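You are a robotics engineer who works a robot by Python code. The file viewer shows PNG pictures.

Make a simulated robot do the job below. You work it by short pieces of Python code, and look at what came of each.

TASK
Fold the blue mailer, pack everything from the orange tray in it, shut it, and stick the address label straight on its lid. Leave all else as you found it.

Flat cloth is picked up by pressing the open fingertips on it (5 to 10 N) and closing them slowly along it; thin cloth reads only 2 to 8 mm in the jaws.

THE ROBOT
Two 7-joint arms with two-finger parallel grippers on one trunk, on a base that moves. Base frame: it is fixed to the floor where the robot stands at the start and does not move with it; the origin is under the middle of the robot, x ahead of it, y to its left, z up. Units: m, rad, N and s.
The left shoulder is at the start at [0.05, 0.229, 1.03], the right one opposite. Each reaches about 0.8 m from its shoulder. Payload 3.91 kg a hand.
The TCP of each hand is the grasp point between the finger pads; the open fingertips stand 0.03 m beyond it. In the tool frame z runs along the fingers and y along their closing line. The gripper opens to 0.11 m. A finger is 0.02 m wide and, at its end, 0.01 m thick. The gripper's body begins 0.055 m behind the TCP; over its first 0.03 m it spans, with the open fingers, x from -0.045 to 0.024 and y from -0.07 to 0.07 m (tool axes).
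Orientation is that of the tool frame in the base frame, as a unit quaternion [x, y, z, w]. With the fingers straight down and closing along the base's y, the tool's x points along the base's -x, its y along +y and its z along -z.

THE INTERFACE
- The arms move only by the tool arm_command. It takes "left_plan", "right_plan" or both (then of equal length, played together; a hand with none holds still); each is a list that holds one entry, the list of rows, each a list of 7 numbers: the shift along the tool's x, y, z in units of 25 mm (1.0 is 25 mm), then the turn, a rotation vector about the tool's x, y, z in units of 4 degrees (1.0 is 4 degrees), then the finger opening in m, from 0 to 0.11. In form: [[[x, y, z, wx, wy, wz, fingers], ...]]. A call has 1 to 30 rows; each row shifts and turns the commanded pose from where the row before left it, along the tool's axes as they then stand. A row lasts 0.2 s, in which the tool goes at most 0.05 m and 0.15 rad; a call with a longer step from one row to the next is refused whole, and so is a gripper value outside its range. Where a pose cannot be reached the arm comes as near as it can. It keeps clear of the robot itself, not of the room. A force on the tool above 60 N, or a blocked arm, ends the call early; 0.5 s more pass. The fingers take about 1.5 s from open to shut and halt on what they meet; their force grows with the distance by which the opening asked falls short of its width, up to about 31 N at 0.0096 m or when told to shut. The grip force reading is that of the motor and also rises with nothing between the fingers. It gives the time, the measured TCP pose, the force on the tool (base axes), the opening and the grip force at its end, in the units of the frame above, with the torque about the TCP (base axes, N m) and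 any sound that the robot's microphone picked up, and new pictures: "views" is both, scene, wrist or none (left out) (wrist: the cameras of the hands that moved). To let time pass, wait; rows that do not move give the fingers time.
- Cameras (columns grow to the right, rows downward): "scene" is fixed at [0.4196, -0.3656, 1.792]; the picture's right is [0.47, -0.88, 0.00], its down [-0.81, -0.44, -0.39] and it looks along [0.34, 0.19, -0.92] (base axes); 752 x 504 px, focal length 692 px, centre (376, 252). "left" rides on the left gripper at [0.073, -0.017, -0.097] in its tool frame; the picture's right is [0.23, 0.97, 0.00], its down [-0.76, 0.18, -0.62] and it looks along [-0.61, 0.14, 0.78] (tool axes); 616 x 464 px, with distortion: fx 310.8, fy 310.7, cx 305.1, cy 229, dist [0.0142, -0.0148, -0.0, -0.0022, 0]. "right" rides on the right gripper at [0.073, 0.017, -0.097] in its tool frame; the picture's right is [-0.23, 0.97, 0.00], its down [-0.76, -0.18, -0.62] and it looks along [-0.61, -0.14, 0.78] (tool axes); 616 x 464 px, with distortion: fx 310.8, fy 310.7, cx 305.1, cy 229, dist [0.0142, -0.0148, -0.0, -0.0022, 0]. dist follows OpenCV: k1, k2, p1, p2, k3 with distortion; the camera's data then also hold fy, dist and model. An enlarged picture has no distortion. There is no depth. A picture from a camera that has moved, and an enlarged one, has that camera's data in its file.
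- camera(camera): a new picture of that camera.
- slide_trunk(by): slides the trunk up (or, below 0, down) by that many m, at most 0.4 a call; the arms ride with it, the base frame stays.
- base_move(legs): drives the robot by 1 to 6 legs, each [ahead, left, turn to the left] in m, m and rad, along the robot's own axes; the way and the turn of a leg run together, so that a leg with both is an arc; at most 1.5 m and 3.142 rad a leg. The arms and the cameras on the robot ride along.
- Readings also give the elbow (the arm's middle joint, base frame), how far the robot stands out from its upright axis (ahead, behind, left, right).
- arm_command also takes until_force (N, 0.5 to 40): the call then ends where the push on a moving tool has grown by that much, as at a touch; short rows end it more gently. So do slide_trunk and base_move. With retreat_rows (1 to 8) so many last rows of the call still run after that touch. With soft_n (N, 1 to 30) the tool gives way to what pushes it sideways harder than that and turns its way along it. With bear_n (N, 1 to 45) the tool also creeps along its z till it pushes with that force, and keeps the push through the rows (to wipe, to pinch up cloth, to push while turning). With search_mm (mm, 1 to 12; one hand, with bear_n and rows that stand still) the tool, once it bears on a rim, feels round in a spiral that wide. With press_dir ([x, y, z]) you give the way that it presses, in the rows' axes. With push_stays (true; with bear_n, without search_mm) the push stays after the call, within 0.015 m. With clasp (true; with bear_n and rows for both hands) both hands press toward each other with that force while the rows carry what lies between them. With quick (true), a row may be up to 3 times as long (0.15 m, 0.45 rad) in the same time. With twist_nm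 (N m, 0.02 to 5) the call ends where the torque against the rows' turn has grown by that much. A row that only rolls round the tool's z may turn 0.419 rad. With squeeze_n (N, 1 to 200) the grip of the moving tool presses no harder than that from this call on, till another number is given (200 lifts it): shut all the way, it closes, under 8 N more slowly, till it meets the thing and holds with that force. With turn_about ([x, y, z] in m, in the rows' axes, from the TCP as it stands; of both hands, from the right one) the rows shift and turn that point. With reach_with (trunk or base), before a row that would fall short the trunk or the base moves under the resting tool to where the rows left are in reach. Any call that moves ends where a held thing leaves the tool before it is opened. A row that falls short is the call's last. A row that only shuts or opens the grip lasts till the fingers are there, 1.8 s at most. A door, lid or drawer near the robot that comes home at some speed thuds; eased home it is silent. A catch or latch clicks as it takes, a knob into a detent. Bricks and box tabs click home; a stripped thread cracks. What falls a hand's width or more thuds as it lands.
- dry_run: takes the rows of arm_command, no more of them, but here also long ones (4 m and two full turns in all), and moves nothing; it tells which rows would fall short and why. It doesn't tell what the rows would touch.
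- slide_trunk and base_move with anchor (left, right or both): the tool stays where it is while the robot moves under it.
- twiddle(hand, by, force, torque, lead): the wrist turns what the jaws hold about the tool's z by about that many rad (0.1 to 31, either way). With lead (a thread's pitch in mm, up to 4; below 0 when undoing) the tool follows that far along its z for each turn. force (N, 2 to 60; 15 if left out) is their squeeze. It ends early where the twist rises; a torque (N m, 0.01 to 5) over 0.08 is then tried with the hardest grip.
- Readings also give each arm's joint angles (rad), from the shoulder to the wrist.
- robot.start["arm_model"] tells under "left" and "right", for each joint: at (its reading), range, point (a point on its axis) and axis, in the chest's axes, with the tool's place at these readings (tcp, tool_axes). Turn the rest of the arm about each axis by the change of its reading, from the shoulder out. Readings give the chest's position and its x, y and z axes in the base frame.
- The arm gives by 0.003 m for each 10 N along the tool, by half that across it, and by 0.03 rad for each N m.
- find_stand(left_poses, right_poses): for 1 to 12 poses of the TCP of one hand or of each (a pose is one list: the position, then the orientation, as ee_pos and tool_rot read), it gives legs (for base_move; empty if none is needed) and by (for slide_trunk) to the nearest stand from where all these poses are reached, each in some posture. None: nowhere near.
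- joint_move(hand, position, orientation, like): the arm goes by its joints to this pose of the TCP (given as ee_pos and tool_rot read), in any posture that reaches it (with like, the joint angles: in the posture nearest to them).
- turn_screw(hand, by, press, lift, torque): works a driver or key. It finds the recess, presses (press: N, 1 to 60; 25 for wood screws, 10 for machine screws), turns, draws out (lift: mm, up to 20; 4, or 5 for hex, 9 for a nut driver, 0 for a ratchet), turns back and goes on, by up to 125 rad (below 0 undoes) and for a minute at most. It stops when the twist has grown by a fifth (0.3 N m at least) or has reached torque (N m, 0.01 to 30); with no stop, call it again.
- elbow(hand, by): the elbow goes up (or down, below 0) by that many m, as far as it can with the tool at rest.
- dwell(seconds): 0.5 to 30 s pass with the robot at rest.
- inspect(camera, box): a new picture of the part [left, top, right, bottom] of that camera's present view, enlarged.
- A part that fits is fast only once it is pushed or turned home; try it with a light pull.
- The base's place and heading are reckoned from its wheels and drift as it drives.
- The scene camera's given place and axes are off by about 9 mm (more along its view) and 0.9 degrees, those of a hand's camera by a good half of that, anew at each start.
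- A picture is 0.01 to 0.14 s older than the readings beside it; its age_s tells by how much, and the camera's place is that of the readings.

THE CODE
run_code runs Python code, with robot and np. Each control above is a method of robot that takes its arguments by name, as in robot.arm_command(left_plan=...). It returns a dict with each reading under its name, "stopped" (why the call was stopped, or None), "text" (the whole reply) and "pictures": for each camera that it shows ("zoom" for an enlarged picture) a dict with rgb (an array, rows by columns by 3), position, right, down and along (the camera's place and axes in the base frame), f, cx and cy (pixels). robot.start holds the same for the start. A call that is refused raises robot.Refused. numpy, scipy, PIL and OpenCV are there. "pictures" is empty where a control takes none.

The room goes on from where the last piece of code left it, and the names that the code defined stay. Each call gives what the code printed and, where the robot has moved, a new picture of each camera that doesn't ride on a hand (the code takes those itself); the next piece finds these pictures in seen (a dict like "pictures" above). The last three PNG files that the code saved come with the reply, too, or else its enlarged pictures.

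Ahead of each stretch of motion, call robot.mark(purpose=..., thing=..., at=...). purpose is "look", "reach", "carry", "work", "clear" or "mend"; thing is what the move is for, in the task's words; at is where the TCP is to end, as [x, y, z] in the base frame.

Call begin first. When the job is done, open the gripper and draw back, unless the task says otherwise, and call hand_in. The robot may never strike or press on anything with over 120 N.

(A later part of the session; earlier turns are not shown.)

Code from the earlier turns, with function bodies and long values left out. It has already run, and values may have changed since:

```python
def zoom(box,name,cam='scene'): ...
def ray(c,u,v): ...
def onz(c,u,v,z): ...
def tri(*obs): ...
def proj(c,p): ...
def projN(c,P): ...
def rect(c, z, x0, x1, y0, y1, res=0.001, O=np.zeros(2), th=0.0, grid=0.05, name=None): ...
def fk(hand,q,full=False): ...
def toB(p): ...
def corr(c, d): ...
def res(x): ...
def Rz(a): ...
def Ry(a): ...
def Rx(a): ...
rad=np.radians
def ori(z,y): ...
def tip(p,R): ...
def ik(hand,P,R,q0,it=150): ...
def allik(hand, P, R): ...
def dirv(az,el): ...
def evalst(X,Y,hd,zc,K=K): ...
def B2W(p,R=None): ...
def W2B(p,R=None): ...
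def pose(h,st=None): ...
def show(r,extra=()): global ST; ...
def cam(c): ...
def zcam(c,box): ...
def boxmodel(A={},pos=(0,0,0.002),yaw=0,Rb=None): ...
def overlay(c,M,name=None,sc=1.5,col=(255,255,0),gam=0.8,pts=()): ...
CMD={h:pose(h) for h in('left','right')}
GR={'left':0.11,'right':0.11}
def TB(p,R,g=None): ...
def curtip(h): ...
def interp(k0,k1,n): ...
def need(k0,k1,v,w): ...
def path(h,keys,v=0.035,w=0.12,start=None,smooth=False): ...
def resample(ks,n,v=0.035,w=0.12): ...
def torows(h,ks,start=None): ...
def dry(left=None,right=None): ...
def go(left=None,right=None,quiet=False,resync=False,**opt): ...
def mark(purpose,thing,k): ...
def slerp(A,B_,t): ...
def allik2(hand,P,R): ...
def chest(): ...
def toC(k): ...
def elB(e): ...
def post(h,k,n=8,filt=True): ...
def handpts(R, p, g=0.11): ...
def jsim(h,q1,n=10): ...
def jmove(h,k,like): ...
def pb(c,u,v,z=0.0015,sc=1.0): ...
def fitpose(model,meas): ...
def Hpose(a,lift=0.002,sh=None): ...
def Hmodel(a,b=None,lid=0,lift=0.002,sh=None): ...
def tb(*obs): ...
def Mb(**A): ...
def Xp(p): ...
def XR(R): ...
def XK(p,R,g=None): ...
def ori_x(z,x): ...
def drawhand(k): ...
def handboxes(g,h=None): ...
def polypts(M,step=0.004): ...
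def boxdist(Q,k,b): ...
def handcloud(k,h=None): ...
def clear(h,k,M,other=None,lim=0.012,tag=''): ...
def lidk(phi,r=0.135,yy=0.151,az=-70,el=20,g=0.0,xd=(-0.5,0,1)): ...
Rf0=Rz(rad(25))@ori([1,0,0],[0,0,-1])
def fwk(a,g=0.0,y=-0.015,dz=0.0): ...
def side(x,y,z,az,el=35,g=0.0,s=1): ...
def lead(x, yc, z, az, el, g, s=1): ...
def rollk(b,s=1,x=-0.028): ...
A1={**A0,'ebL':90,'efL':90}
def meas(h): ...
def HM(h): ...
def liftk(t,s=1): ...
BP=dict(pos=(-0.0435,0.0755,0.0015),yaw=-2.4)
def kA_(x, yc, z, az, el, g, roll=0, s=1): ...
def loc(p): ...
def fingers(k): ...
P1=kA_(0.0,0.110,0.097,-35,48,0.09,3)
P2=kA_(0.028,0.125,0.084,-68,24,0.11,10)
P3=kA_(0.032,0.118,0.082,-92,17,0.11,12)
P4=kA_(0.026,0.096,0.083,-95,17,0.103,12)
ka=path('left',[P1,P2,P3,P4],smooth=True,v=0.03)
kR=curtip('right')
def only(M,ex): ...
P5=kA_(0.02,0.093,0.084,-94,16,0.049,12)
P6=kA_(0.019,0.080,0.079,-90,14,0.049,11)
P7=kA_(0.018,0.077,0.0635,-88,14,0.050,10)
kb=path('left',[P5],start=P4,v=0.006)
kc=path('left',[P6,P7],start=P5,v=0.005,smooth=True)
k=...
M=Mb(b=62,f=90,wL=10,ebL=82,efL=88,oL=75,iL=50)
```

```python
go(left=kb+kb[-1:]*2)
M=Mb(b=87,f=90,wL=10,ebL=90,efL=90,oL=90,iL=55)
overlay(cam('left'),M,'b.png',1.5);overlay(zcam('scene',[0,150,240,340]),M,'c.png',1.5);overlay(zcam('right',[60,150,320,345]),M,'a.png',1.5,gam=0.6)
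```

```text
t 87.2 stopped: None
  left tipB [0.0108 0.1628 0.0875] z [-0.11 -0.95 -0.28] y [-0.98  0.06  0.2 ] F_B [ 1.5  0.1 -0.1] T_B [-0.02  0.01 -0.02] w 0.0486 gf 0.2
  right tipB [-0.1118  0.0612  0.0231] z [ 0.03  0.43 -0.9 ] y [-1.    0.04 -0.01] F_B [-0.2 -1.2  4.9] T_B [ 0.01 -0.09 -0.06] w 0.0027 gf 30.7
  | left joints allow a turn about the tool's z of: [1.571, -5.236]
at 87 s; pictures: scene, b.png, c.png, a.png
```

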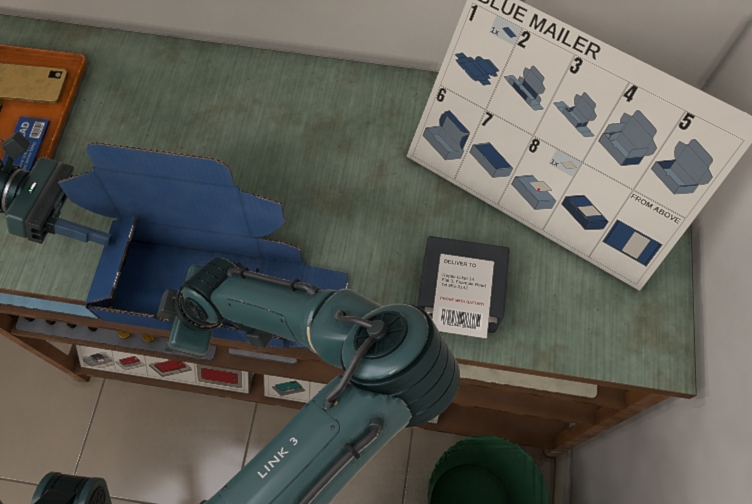

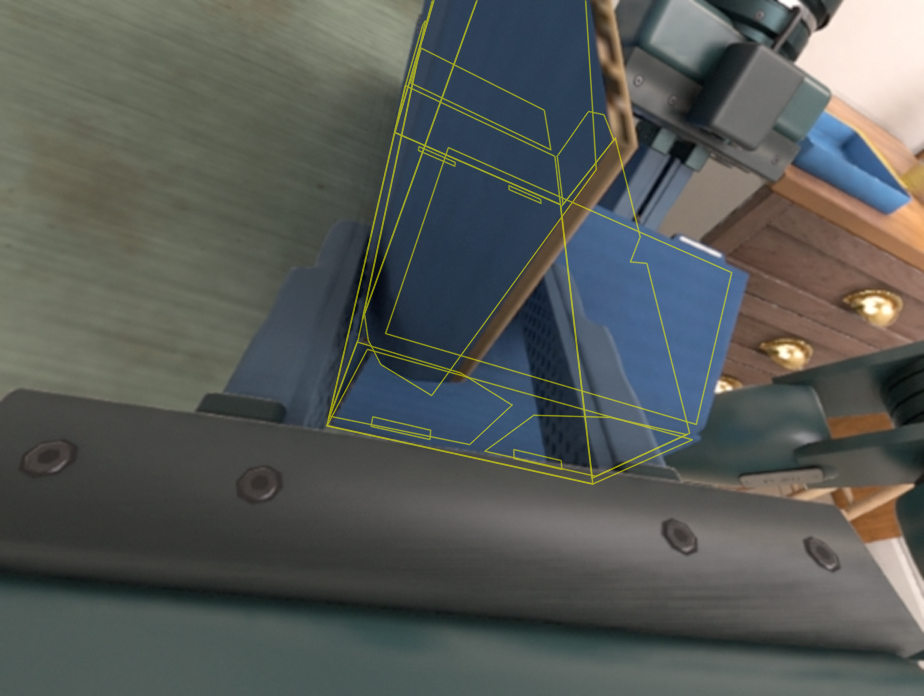

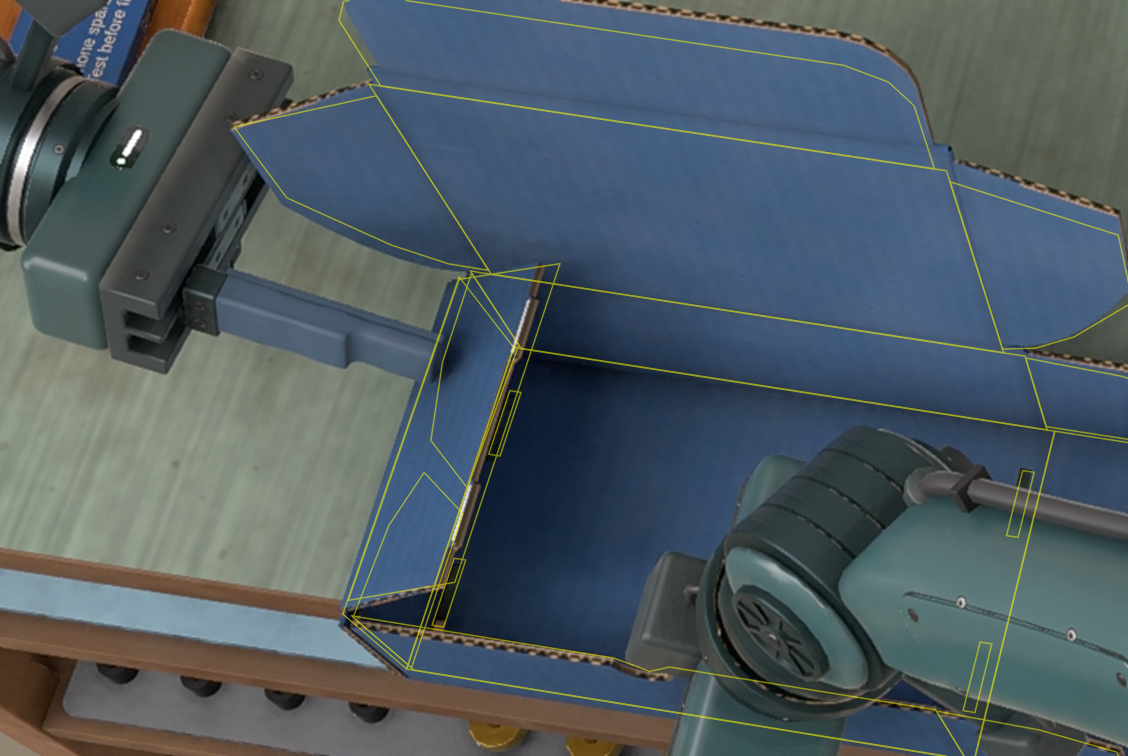

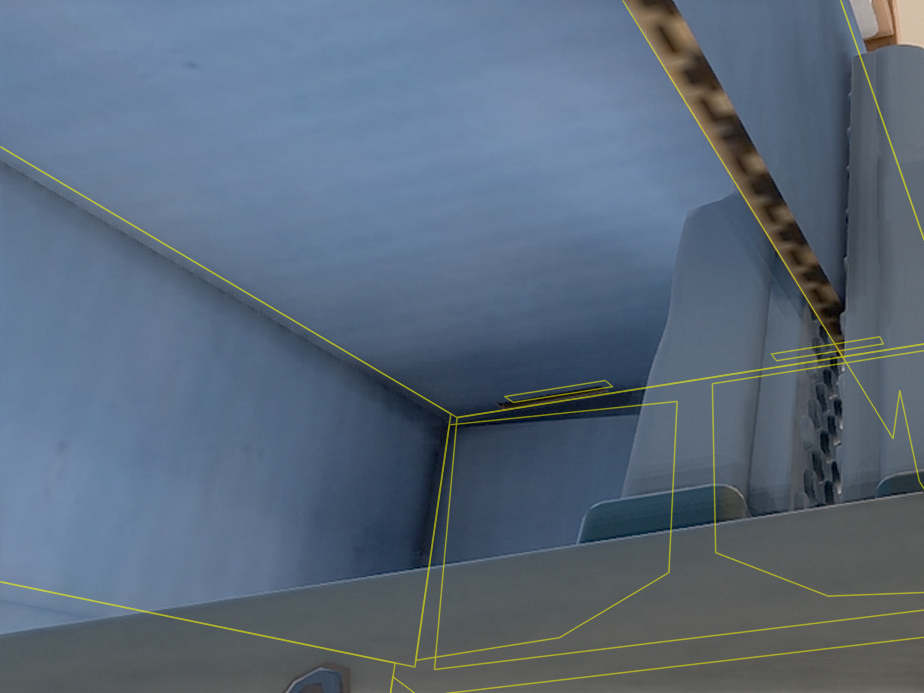

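```python
P6=kA_(0.019,0.080,0.079,-90,14,0.048,11);P7=kA_(0.0175,0.077,0.0635,-88,14,0.049,10)
kc=path('left',[P6,P7],v=0.004,smooth=True)
mark('work','blue mailer',P7)
go(left=kc,until_force=13)
M=Mb(b=87,f=90,wL=10,ebL=90,efL=90,oL=90,iL=95)
overlay(cam('left'),M,'b.png',1.5);overlay(zcam('scene',[0,150,240,340]),M,'c.png',1.5);overlay(zcam('right',[60,150,320,345]),M,'a.png',1.5,gam=0.6)
```

```text
t 89.0 stopped: None
  left tipB [0.0096 0.1495 0.0702] z [-0.02 -0.97 -0.24] y [-0.98 -0.03  0.17] F_B [0.2 1.4 3.7] T_B [-0.1   0.08 -0.02] w 0.0483 gf 0.0
  right tipB [-0.1118  0.0612  0.0234] z [ 0.03  0.43 -0.9 ] y [-1.    0.04 -0.01] F_B [ 0.3 -2.1  5.2] T_B [ 0.02 -0.11 -0.05] w 0.0027 gf 31.3
  | left joints allow a turn about the tool's z of: [1.571, -5.411]
  lag left [ 0.0019 -0.0008  0.002 ] 0.012
at 89 s; pictures: scene, b.png, c.png, a.png
```

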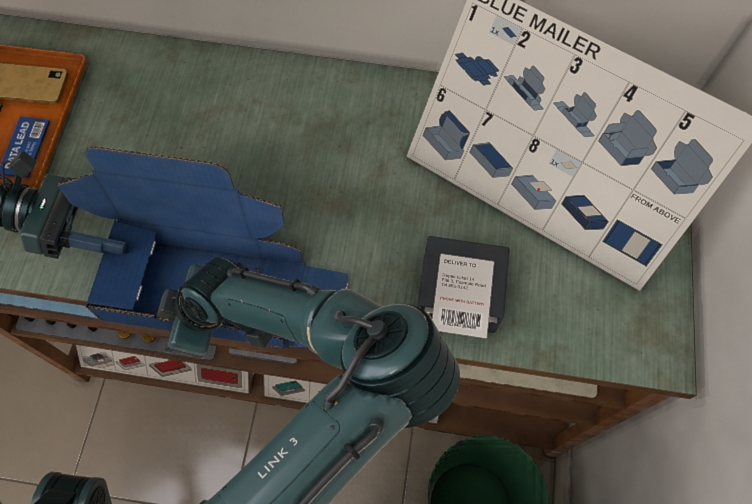

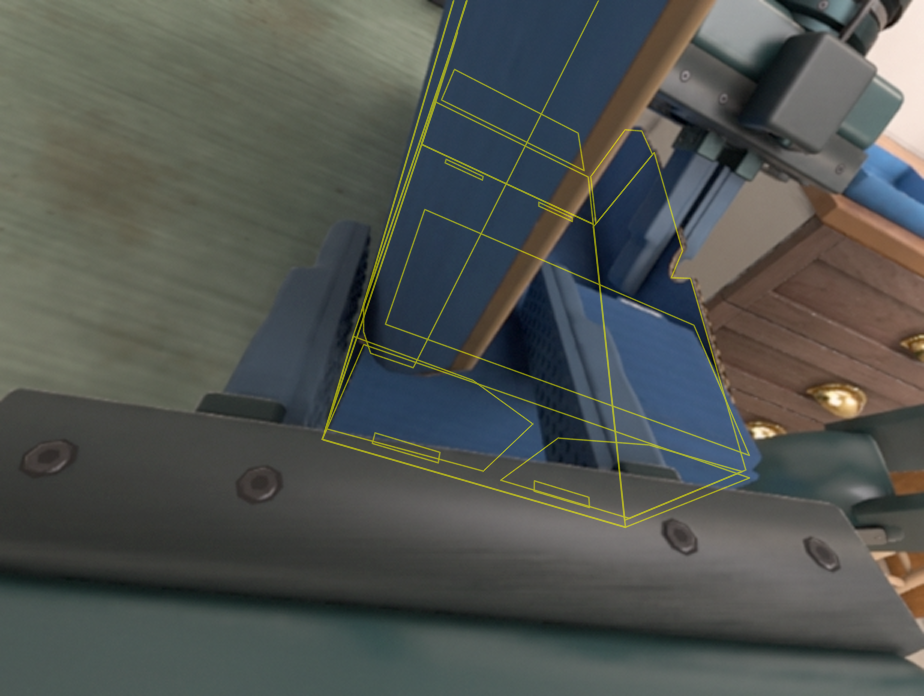

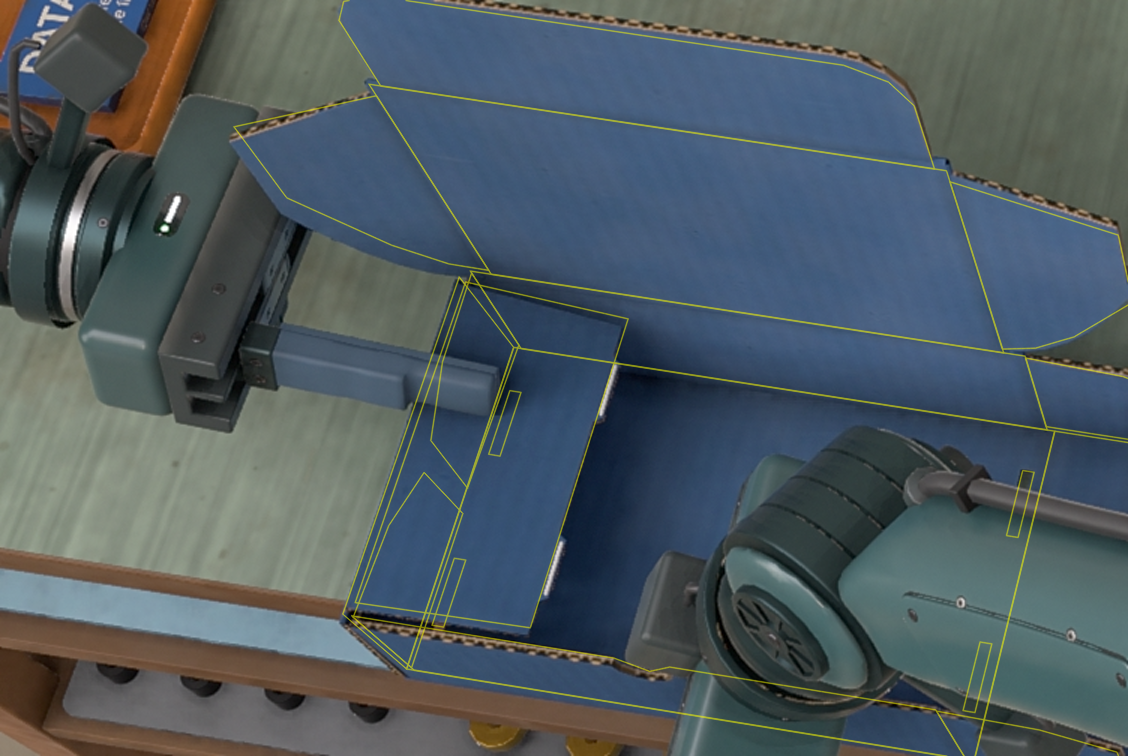

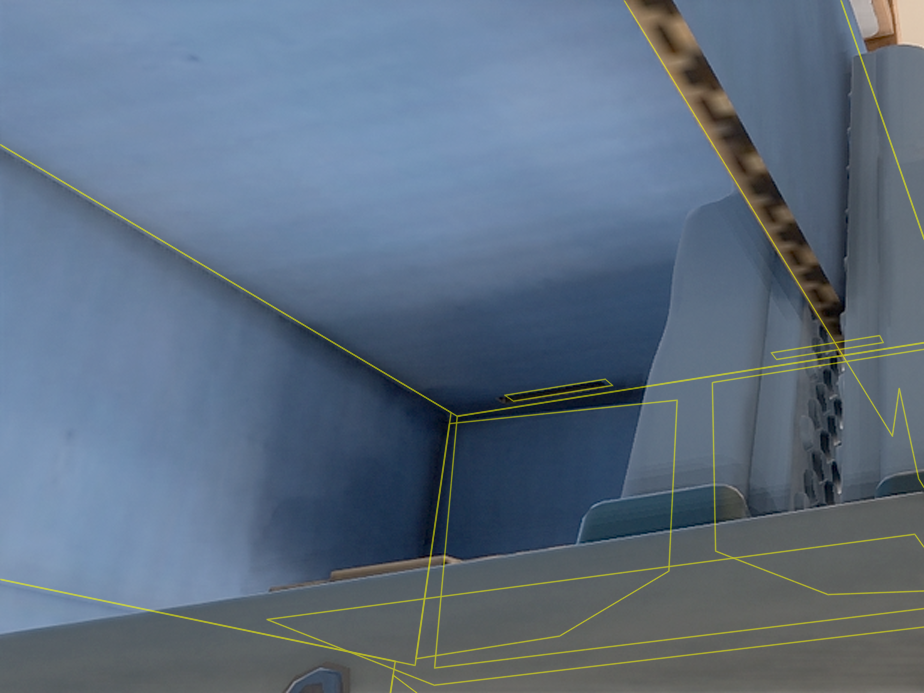

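```python
CMD['left']=pose('left')
Q=[kA_(0.014,0.075,0.0645,-80,17,0.085,8),kA_(0.008,0.074,0.063,-58,26,0.10,4),kA_(-0.008,0.073,0.062,-28,48,0.09,0),kA_(-0.022,0.072,0.061,0,70,0.07,0)]
kq=path('left',Q,smooth=True,v=0.03,w=0.11)
def padk(yi,yo,z,x=-0.018,el=70,s=1,g=None):
    R=ori_x(dirv(0,el),[1,0,1]);return XK([x,s*(yi+yo)/2,z],R,yo-yi if g is None else g)
print(len(kq));dry(left=kq+[padk(0.076,0.116,0.05),padk(0.095,0.111,0.025)])
M=only(Mb(b=84,f=90,wL=12,ebL=90,efL=90,oL=90,iL=102),[])
for k in kq[::2]+kq[-1:]: clear('left',k,M,kR,lim=0.01,tag=str(fingers(k)))
```

```text
17
dry: every row is in reach
[array([0.0229, 0.0746, 0.0741]), array([0.0895, 0.0846, 0.0637])] bench 39 | f1-iL 2, g1-oL 7, g1-iL 2
[array([0.0178, 0.0738, 0.0732]), array([0.1018, 0.1043, 0.0628])] bench 49 | f1-iL 1, g1-oL 10, g1-iL 3
[array([0.0145, 0.0732, 0.0724]), array([0.0965, 0.1229, 0.0643])] bench 55 | f1-iL 0, g1-iL 5
[array([0.0105, 0.0723, 0.0718]), array([0.0825, 0.1364, 0.0653])] bench 57 | f1-iL 0, g1-iL 8
[array([0.0059, 0.0722, 0.0708]), array([0.0641, 0.1455, 0.0664])] bench 59 | f1-iL 0
[array([0.0016, 0.0727, 0.0696]), array([0.0445, 0.1508, 0.0668])] bench 61 | f1-iL -0
[array([-0.0026,  0.0734,  0.0683]), array([0.0247, 0.1522, 0.0661])] bench 61 | f1-iL 0
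[array([-0.0072,  0.0747,  0.0667]), array([0.0055, 0.1504, 0.0651])] bench 61 | f1-iL 0
[array([-0.0126,  0.077 ,  0.0644]), array([-0.0126,  0.147 ,  0.0644])] bench 62 | f1-iL -0
[array([-0.0126,  0.077 ,  0.0644]), array([-0.0126,  0.147 ,  0.0644])] bench 62 | f1-iL -0
at 89 s; pictures: scene
```

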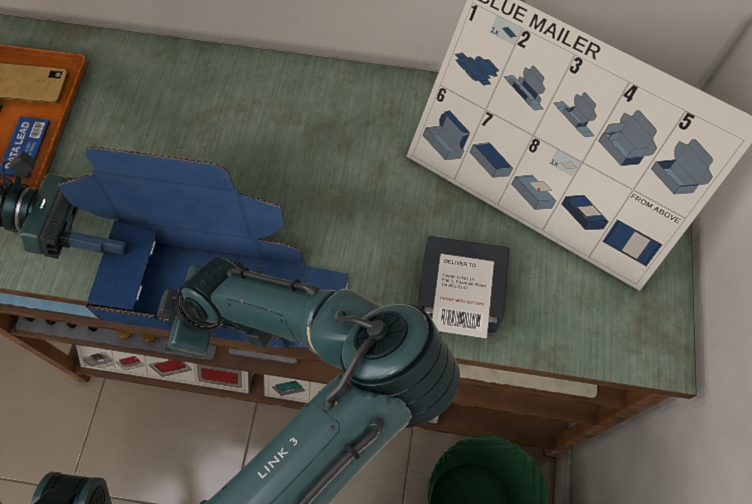

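```python
k0=curtip('left');kq2=interp(k0,kq[0],2)[:1]+kq[:1]+interp(kq[0],kq[1],2)+kq[2:]
go(left=kq2)
M=Mb(b=84,f=90,wL=12,ebL=90,efL=90,oL=90,iL=105)
overlay(cam('left'),M,'b.png',1.5);overlay(zcam('scene',[0,150,240,340]),M,'c.png',1.5);overlay(zcam('right',[60,150,320,345]),M,'a.png',1.5,gam=0.6)
```

```text
t 93.2 stopped: None
  left tipB [-0.0526  0.187   0.0644] z [ 0.36 -0.01 -0.93] y [-0.03 -1.   -0.01] F_B [ 3.2 -0.5  4.2] T_B [-0.15 -0.07  0.08] w 0.0696 gf 0.4
  right tipB [-0.1125  0.0627  0.0225] z [ 0.02  0.43 -0.9 ] y [-1.    0.03 -0.01] F_B [-0.6 -0.7  5.3] T_B [-0.05 -0.09  0.12] w 0.0027 gf 31.0
  | left joints allow a turn about the tool's z of: [1.92, -3.491]
at 93 s; pictures: scene, b.png, c.png, a.png
```

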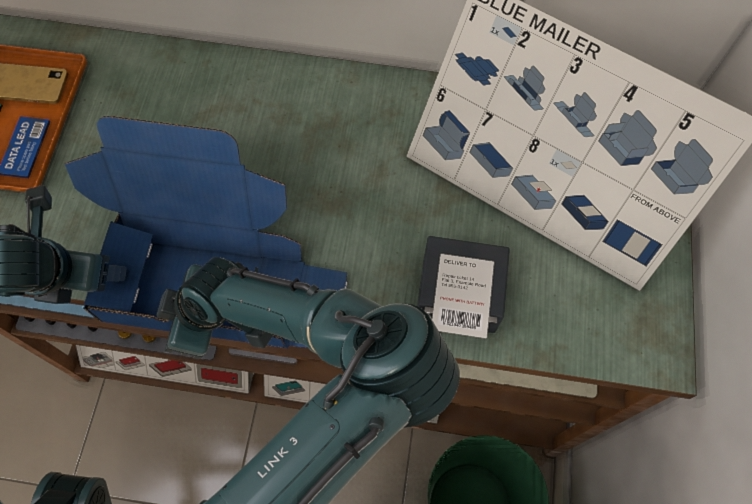

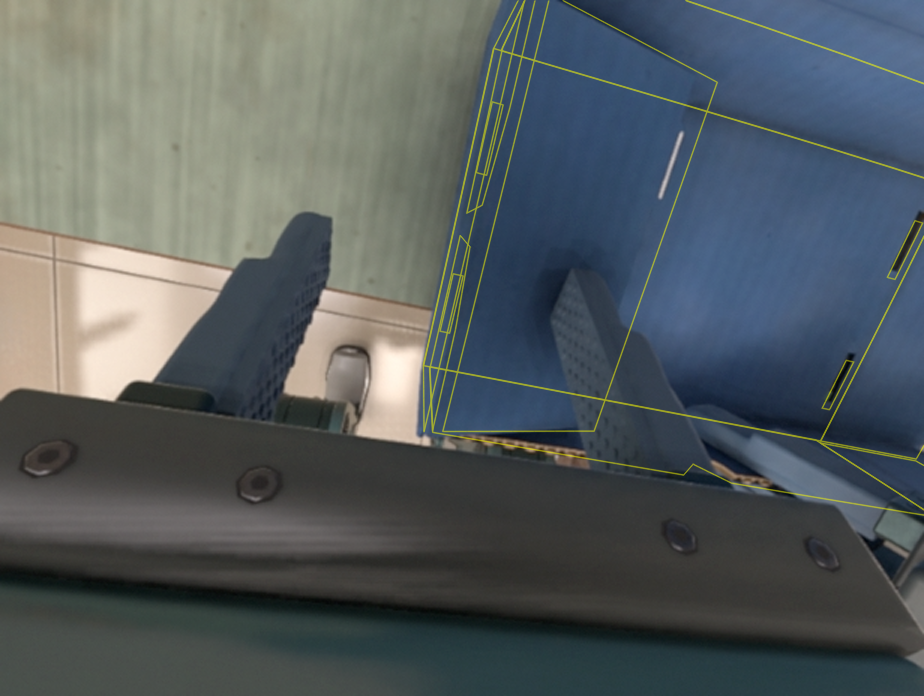

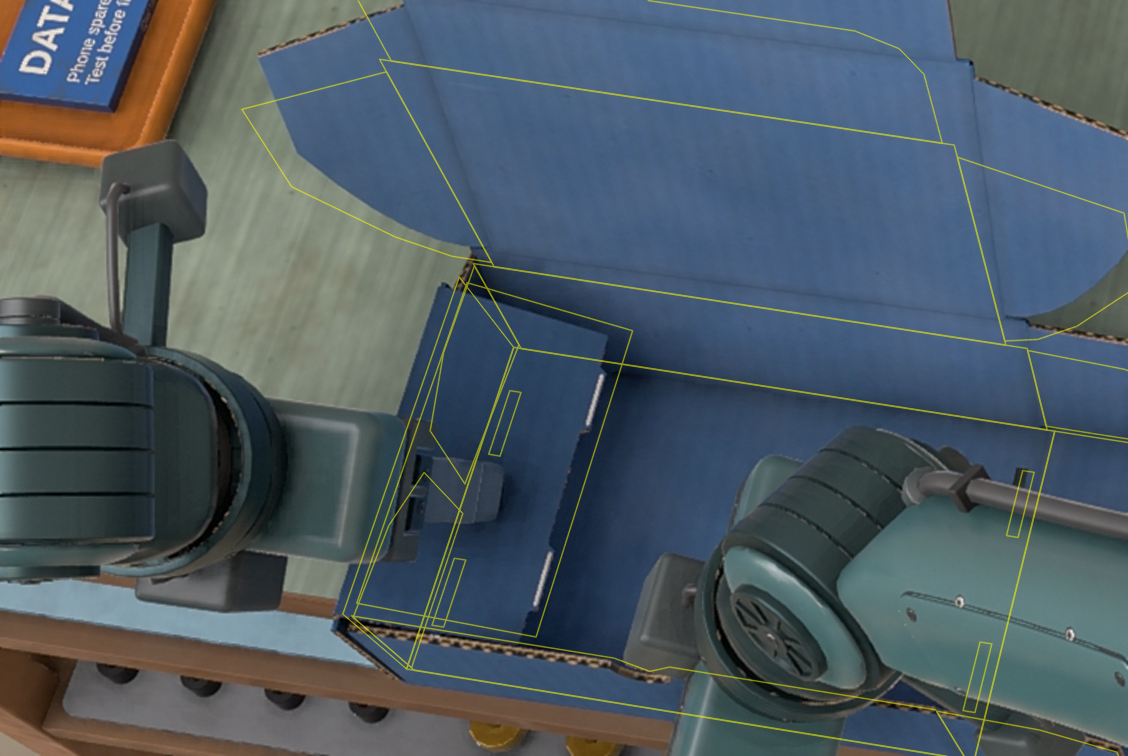

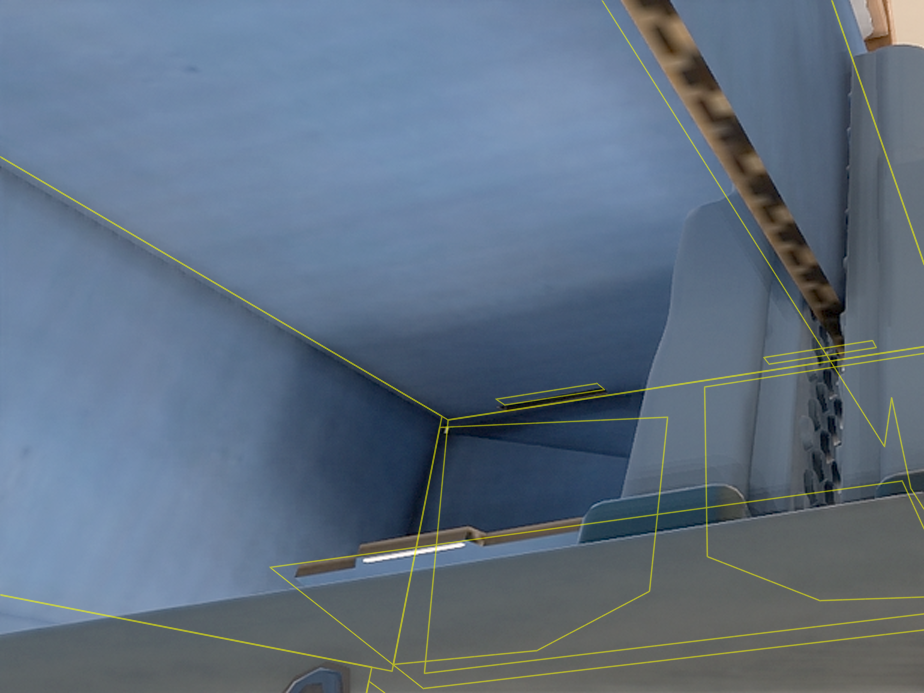

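```python
BP=dict(pos=(-0.0455,0.077,0.0015),yaw=-1.7)
E=[padk(0.0745,0.128,0.058),padk(0.075,0.115,0.048),padk(0.080,0.112,0.036),padk(0.090,0.111,0.027)]
ke=path('left',E,smooth=True,v=0.005)
print(len(ke))
go(left=ke,until_force=15)
M=Mb(b=76,f=90,wL=12,ebL=90,efL=90,oL=90,iL=160)
overlay(cam('left'),M,'b.png',1.5);overlay(zcam('scene',[0,150,240,340]),M,'c.png',1.5);overlay(zcam('right',[60,150,320,345]),M,'a.png',1.5,gam=0.6)
```

```text
10
t 94.9 stopped: stopped in row 6 (left hand): the force on the tool changed by as much as was asked; the commanded pose now lies on the row's line, as far along as the tool got
  left tipB [-0.057   0.1746  0.0631] z [ 0.37 -0.02 -0.93] y [-0.01 -1.    0.02] F_B [ 1.  -1.1  2. ] T_B [-0.13 -0.1   0.01] w 0.0387 gf 1.0
  right tipB [-0.1128  0.0622  0.0237] z [ 0.02  0.43 -0.9 ] y [-1.    0.02 -0.01] F_B [-0.7  0.2  2.2] T_B [ 0.05 -0.05  0.11] w 0.0027 gf 31.2
  | left joints allow a turn about the tool's z of: [1.92, -3.316]
  | stopped in row 6 (left hand): the force on the tool changed by as much as was asked; the commanded pose now lies on the row's line, as far along as the tool got
at 95 s; pictures: scene, b.png, c.png, a.png
```

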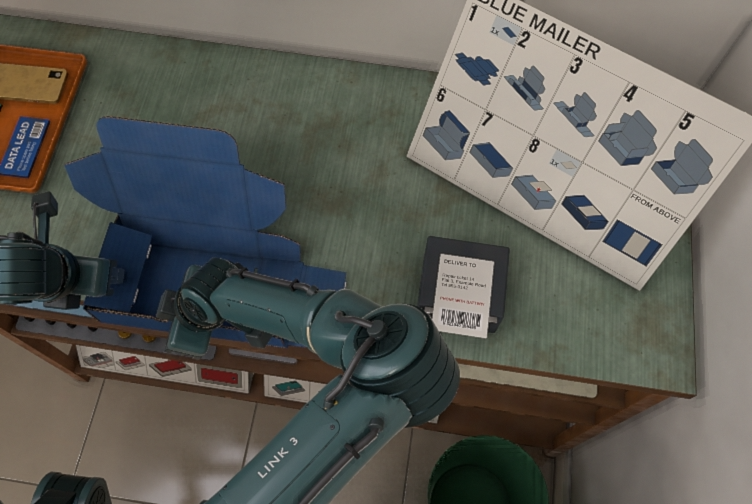

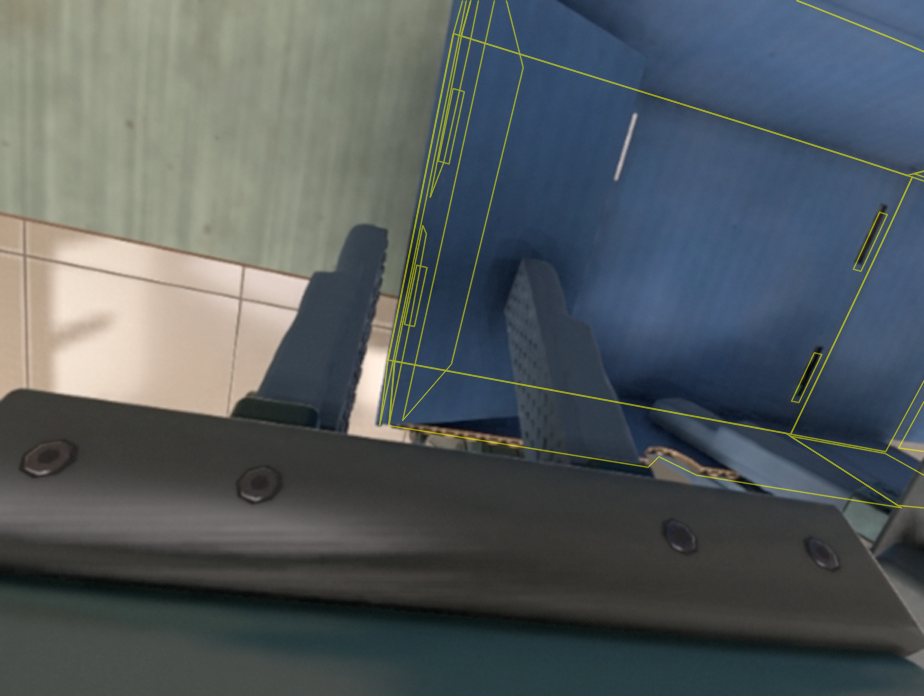

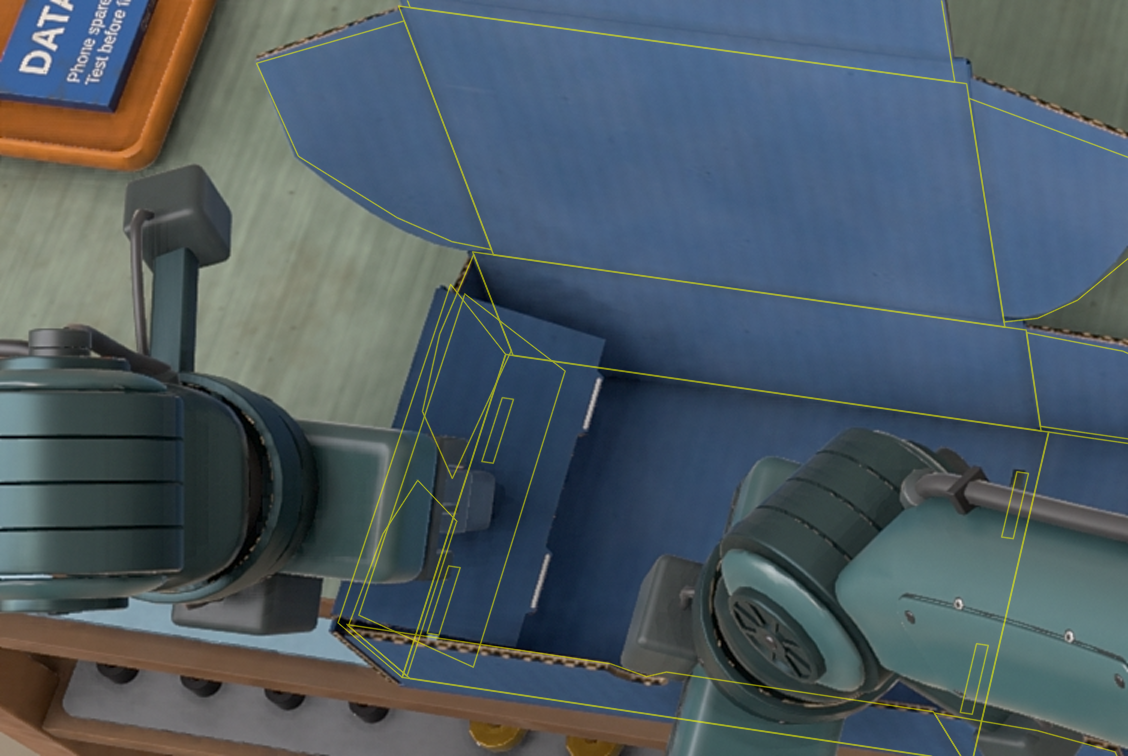

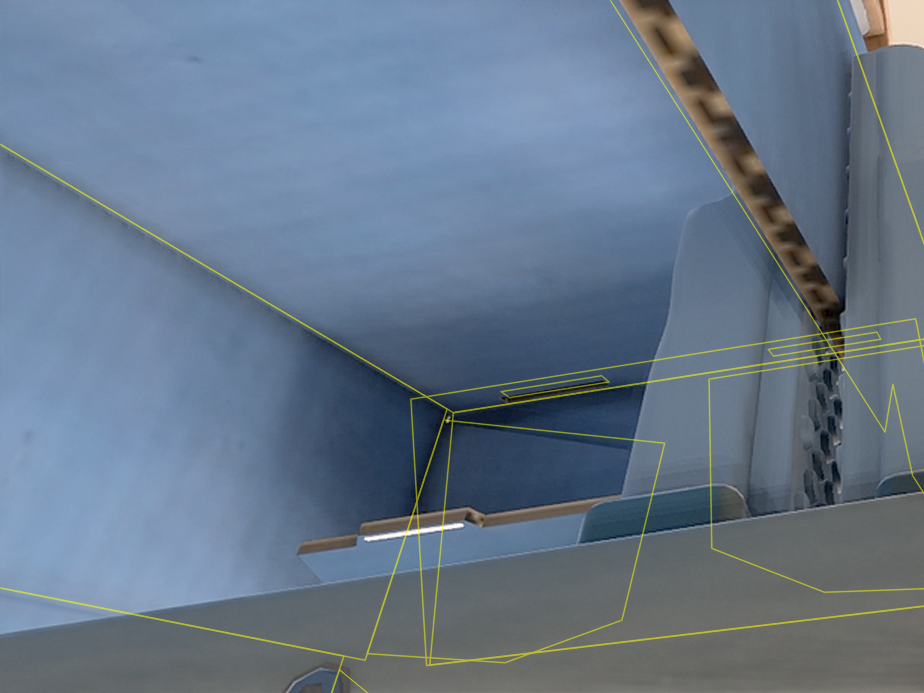

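```python
CMD['left']=pose('left');CMD['right']=pose('right')
print(fingers(curtip('left')),fingers(curtip('right')))
BP=dict(pos=(-0.0455,0.077,0.0015),yaw=-1.6)
Q=[kA_(-0.018,0.075,0.062,0,68,0.07,0),kA_(0.0,0.076,0.063,-30,44,0.105,2),kA_(0.012,0.078,0.064,-60,24,0.11,7),kA_(0.0,0.080,0.0645,-84,16,0.11,7),kA_(-0.02,0.080,0.0645,-92,16,0.11,6)]
kq=path('left',Q,smooth=True,v=0.03,w=0.11)
R90=Ry(rad(90))@Rf0
def rpush(y,z,tau,g,xo=-0.0694):
    R=Ry(rad(-tau))@R90;c=np.array([0,y,z])+(g/2)*R[:,1]+0.01*R[:,0];c[0]=xo-(g/2)*R[0,1]
    return XK(c,R,g)
kr=path('right',[TB(curtip('right')[0],curtip('right')[1],0.03),rpush(0.01,0.05,12,0.055,-0.086),rpush(0.03,0.067,20,0.06,-0.085),rpush(0.062,0.0625,20,0.06,-0.085)],smooth=True,v=0.02)
PUSH=[(0.062,0.060,20),(0.0655,0.048,15),(0.0705,0.037,8),(0.078,0.027,2),(0.088,0.021,0),(0.0995,0.019,0)]
kp=[rpush(y,z,t,0.044) for y,z,t in PUSH]
dry(left=kq);dry(right=kr+kp)
kR=curtip('right');M=Mb(b=75,f=90,wL=12,ebL=90,efL=90,oL=90,iL=105)
for k in kq[::2]+kq[-1:]: clear('left',k,M,kR,lim=0.01,tag=str(fingers(k)))
M=Mb(b=75,f=76,wL=12,ebL=90,efL=90,oL=90,iL=105)
for k in kr[1:]: clear('right',k,M,kq[-1],lim=0.012,tag=str(fingers(k)))
kBk=kA_(-0.022,0.115,0.045,-101,16,0.092,4)
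print(fingers(kBk))
for k,b in zip(kp,(105,120,135,150,165,180)): clear('right',k,Mb(b=87,f=88,wL=12,ebL=90,efL=90,oL=90,iL=b),kBk,lim=0.012,tag=str(b))
```

```text
[array([-0.0142,  0.0867,  0.0633]), array([-0.0145,  0.1077,  0.063 ])] [array([-0.0668, -0.0168,  0.0237]), array([-0.0668, -0.0168,  0.0237])]
dry: every row is in reach
dry: right hand would fall short: row 12 (row 12: the arm would meet the other arm; short by 0.007 m and 0.0 rad; the last pose is in reach with the trunk moved by -0.05 m; with reach_with the robot looks for a place from which the rows are in reach)
[array([-0.0119,  0.0841,  0.0644]), array([-0.0122,  0.1242,  0.064 ])] bench 61 | f1-iL -1
[array([-0.0042,  0.0788,  0.067 ]), array([0.0029, 0.1521, 0.0653])] bench 62 | f1-iL 1
[array([0.0021, 0.0767, 0.0691]), array([0.0248, 0.162 , 0.0656])] bench 61 | f1-iL 1
[array([0.0067, 0.076 , 0.0704]), array([0.0473, 0.1652, 0.0655])] bench 59 | f1-iL 1
[array([0.0103, 0.0758, 0.0716]), array([0.0692, 0.1622, 0.0645])] bench 57 | f1-iL 2
[array([0.0138, 0.0761, 0.0725]), array([0.0889, 0.1528, 0.0623])] bench 54 | f1-iL 2, g1-iL 9
[array([0.0154, 0.0767, 0.0731]), array([0.1044, 0.1389, 0.0606])] bench 52 | f1-iL 2, g1-iL 6
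[array([0.0131, 0.0774, 0.0733]), array([0.1132, 0.121 , 0.06  ])] bench 48 | f1-iL 1, g1-oL 9, g1-iL 3
[array([0.0062, 0.0777, 0.0735]), array([0.1132, 0.0998, 0.0604])] bench 42 | f1-oL 9, f1-iL 1, g1-oL 7, g1-iL 2
[array([-0.0141,  0.0772,  0.0736]), array([0.0954, 0.0765, 0.0625])] bench 42 | f1-oL 9, f1-iL 1, f2-lid 10, f2-wL 10, g1-oL 6, g1-iL 1, g2-lid 9, g2-wL 10, body-wL 7
[array([-0.0141,  0.0772,  0.0736]), array([0.0954, 0.0765, 0.0625])] bench 42 | f1-oL 9, f1-iL 1, f2-lid 10, f2-wL 10, g1-oL 6, g1-iL 1, g2-lid 9, g2-wL 10, body-wL 7
[array([-0.0832, -0.0107,  0.0278]), array([-0.0452, -0.0106,  0.0308])] bench 28 | f1-f 6, g1-f 4
[array([-0.0854,  0.0003,  0.0339]), array([-0.0347,  0.0003,  0.0439])] bench 41 | f1-f 9, g1-f 9
[array([-0.0854,  0.0152,  0.0399]), array([-0.0297,  0.0152,  0.0575])] bench 54 | f1-f 9, g1-f 10
[array([-0.085 ,  0.034 ,  0.0405]), array([-0.0287,  0.034 ,  0.0609])] bench 57 | f1-f 8, f2-iL 11, g1-f 10
[array([-0.085 ,  0.0529,  0.038 ]), array([-0.0286,  0.0529,  0.0585])] bench 55 | f1-f 9, f2-iL 2, g1-f 11
[array([-0.0169,  0.1113,  0.0543]), array([0.0735, 0.0955, 0.0481])]
105 bench 47 | f1-f 1, f2-iL -0, g1-f 6
120 bench 40 | f1-f 1, f1-iL 10, f2-iL 1, g1-f 5
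135 bench 30 | f1-f 2, f1-iL 9, f2-iL 1, g1-f 4
150 bench 20 | f1-f 2, f1-iL 9, f2-iL 1, g1-f 2
165 bench 14 | f1-floor 12, f1-f 2, f1-iL 8, f2-floor 11, f2-iL 1, g1-f 1
180 bench 12 | f1-floor 10, f1-f 2, f1-efL 6, f1-oL 9, f1-iL 8, f2-floor 9, f2-efL 6, f2-oL 9, f2-iL 2, g1-f 1, g2-iL 10
at 95 s; pictures: scene
```

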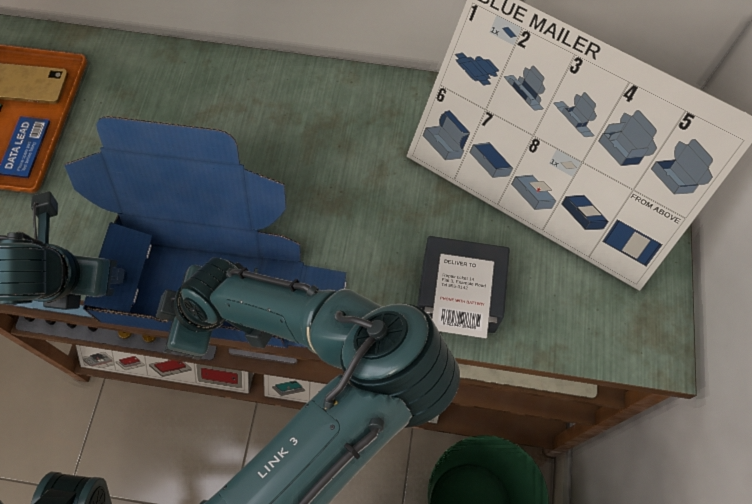

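```python
GR['left']=0.039
Q=[kA_(-0.018,0.076,0.062,0,68,0.075,0),kA_(0.0,0.077,0.063,-30,44,0.105,2),kA_(0.012,0.079,0.064,-60,24,0.11,7),kA_(0.0,0.081,0.065,-84,16,0.11,7),kA_(-0.02,0.082,0.065,-92,16,0.11,6)]
k0=curtip('left');kq=interp(k0,Q[0],3)+path('left',Q[1:],start=Q[0],smooth=True,v=0.03,w=0.11)
mark('mend','blue mailer',kq[-1]);go(left=kq)
dry(right=kr+kp)
M=Mb(b=75,f=90,wL=12,ebL=90,efL=90,oL=90,iL=105)
overlay(cam('left'),M,'b.png',1.5);overlay(zcam('scene',[0,150,240,340]),M,'c.png',1.5);overlay(cam('right'),M,'a.png',1.5,gam=0.6)
```

```text
t 99.3 stopped: None
  left tipB [-0.0013  0.156   0.0685] z [-0.05 -0.96 -0.27] y [-0.99  0.03  0.11] F_B [ 3.5 -1.7  5.2] T_B [-0.11  0.26  0.19] w 0.1092 gf 0.1
  right tipB [-0.1131  0.0622  0.0235] z [ 0.02  0.43 -0.9 ] y [-1.    0.02 -0.01] F_B [-1.7  0.3  3.5] T_B [ 0.17 -0.02  0.26] w 0.0027 gf 31.4
  | left joints allow a turn about the tool's z of: [1.571, -5.411]
dry: every row is in reach
at 99 s; pictures: scene, b.png, c.png, a.png
```

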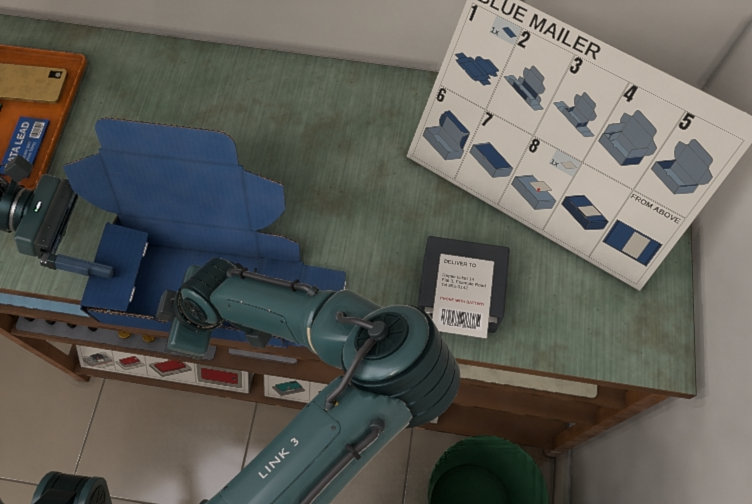

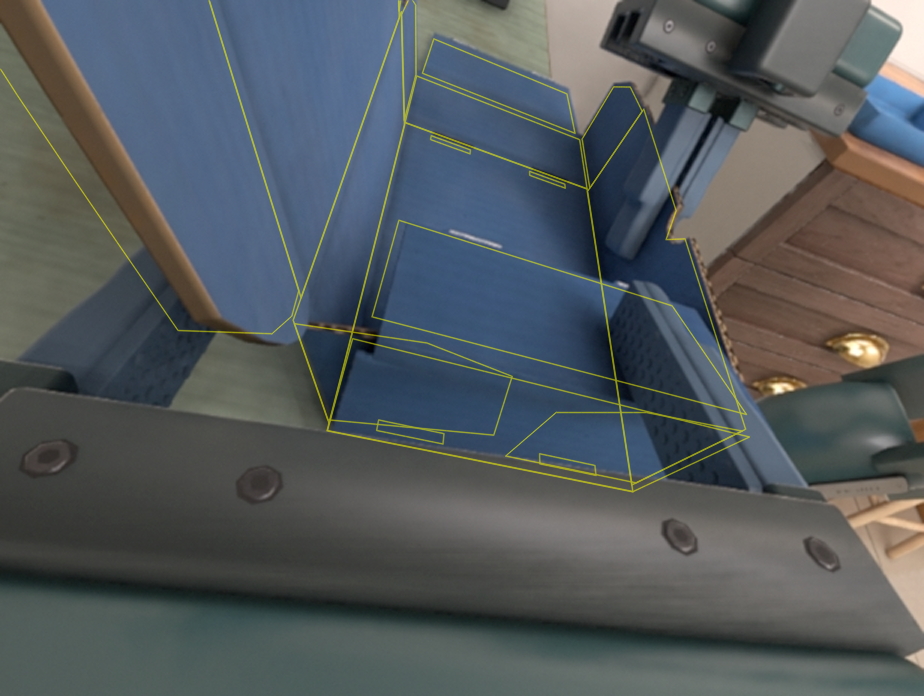

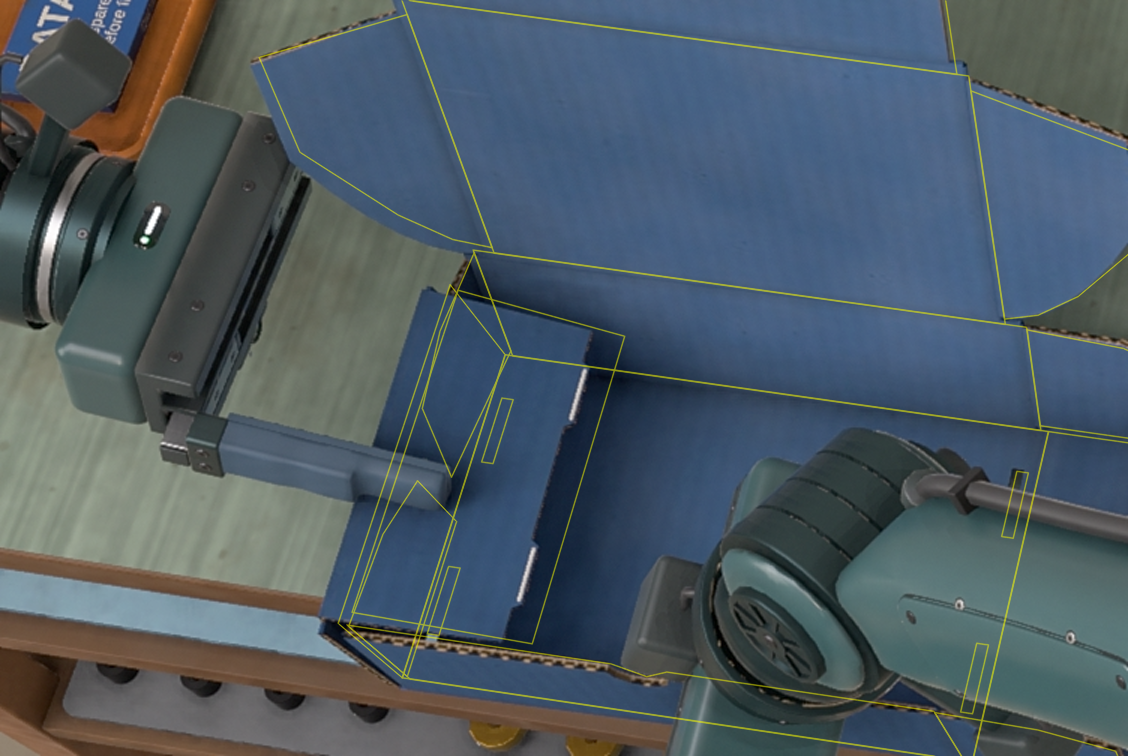

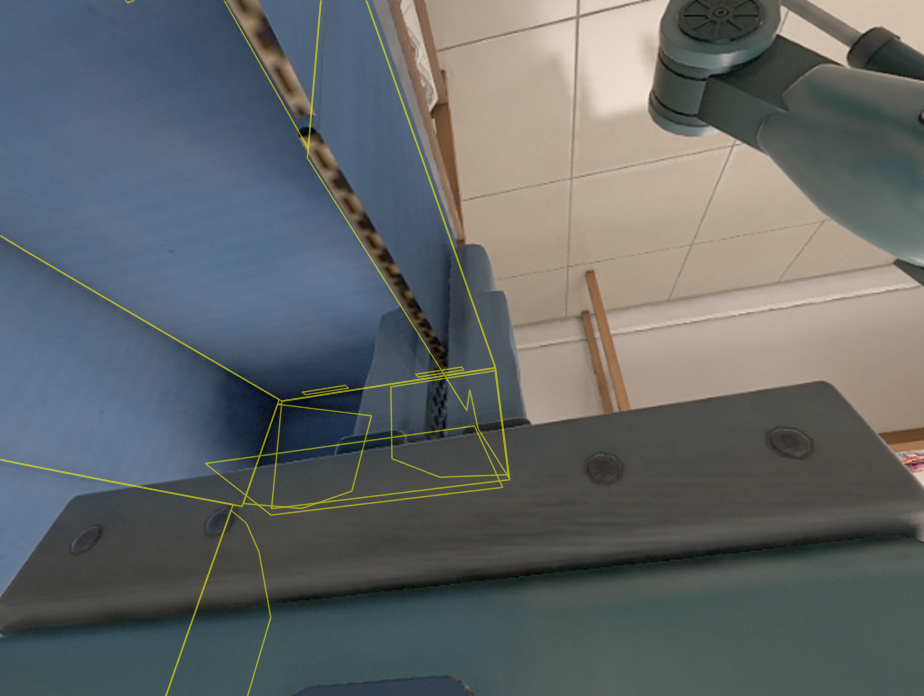

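```python
k=kA_(-0.02,0.079,0.065,-89,15,0.0875,6);print(fingers(k))
go(left=path('left',[k],v=0.003)+[k])
M=Mb(b=87,f=90,wL=14,ebL=90,efL=90,oL=87,iL=108)
overlay(cam('left'),M,'b.png',1.5);overlay(zcam('scene',[0,150,240,340]),M,'c.png',1.5);overlay(zcam('right',[60,150,320,345]),M,'a.png',1.5,gam=0.6)
```

```text
[array([-0.0139,  0.0767,  0.0741]), array([0.073 , 0.0806, 0.0653])]
t 100.7 stopped: None
  left tipB [-0.0133  0.1556  0.0677] z [-0.01 -0.96 -0.27] y [-0.99 -0.02  0.11] F_B [2.2 0.  2.2] T_B [-0.05  0.02  0.04] w 0.0877 gf 0.0
  right tipB [-0.1131  0.0622  0.0237] z [ 0.02  0.43 -0.9 ] y [-1.    0.02 -0.01] F_B [-1.4  0.3  3.8] T_B [ 0.06 -0.    0.17] w 0.0027 gf 31.0
  | left joints allow a turn about the tool's z of: [1.571, -5.411]
  lag left [ 0.0005  0.0007 -0.0018] 0.012
at 101 s; pictures: scene, b.png, c.png, a.png
```

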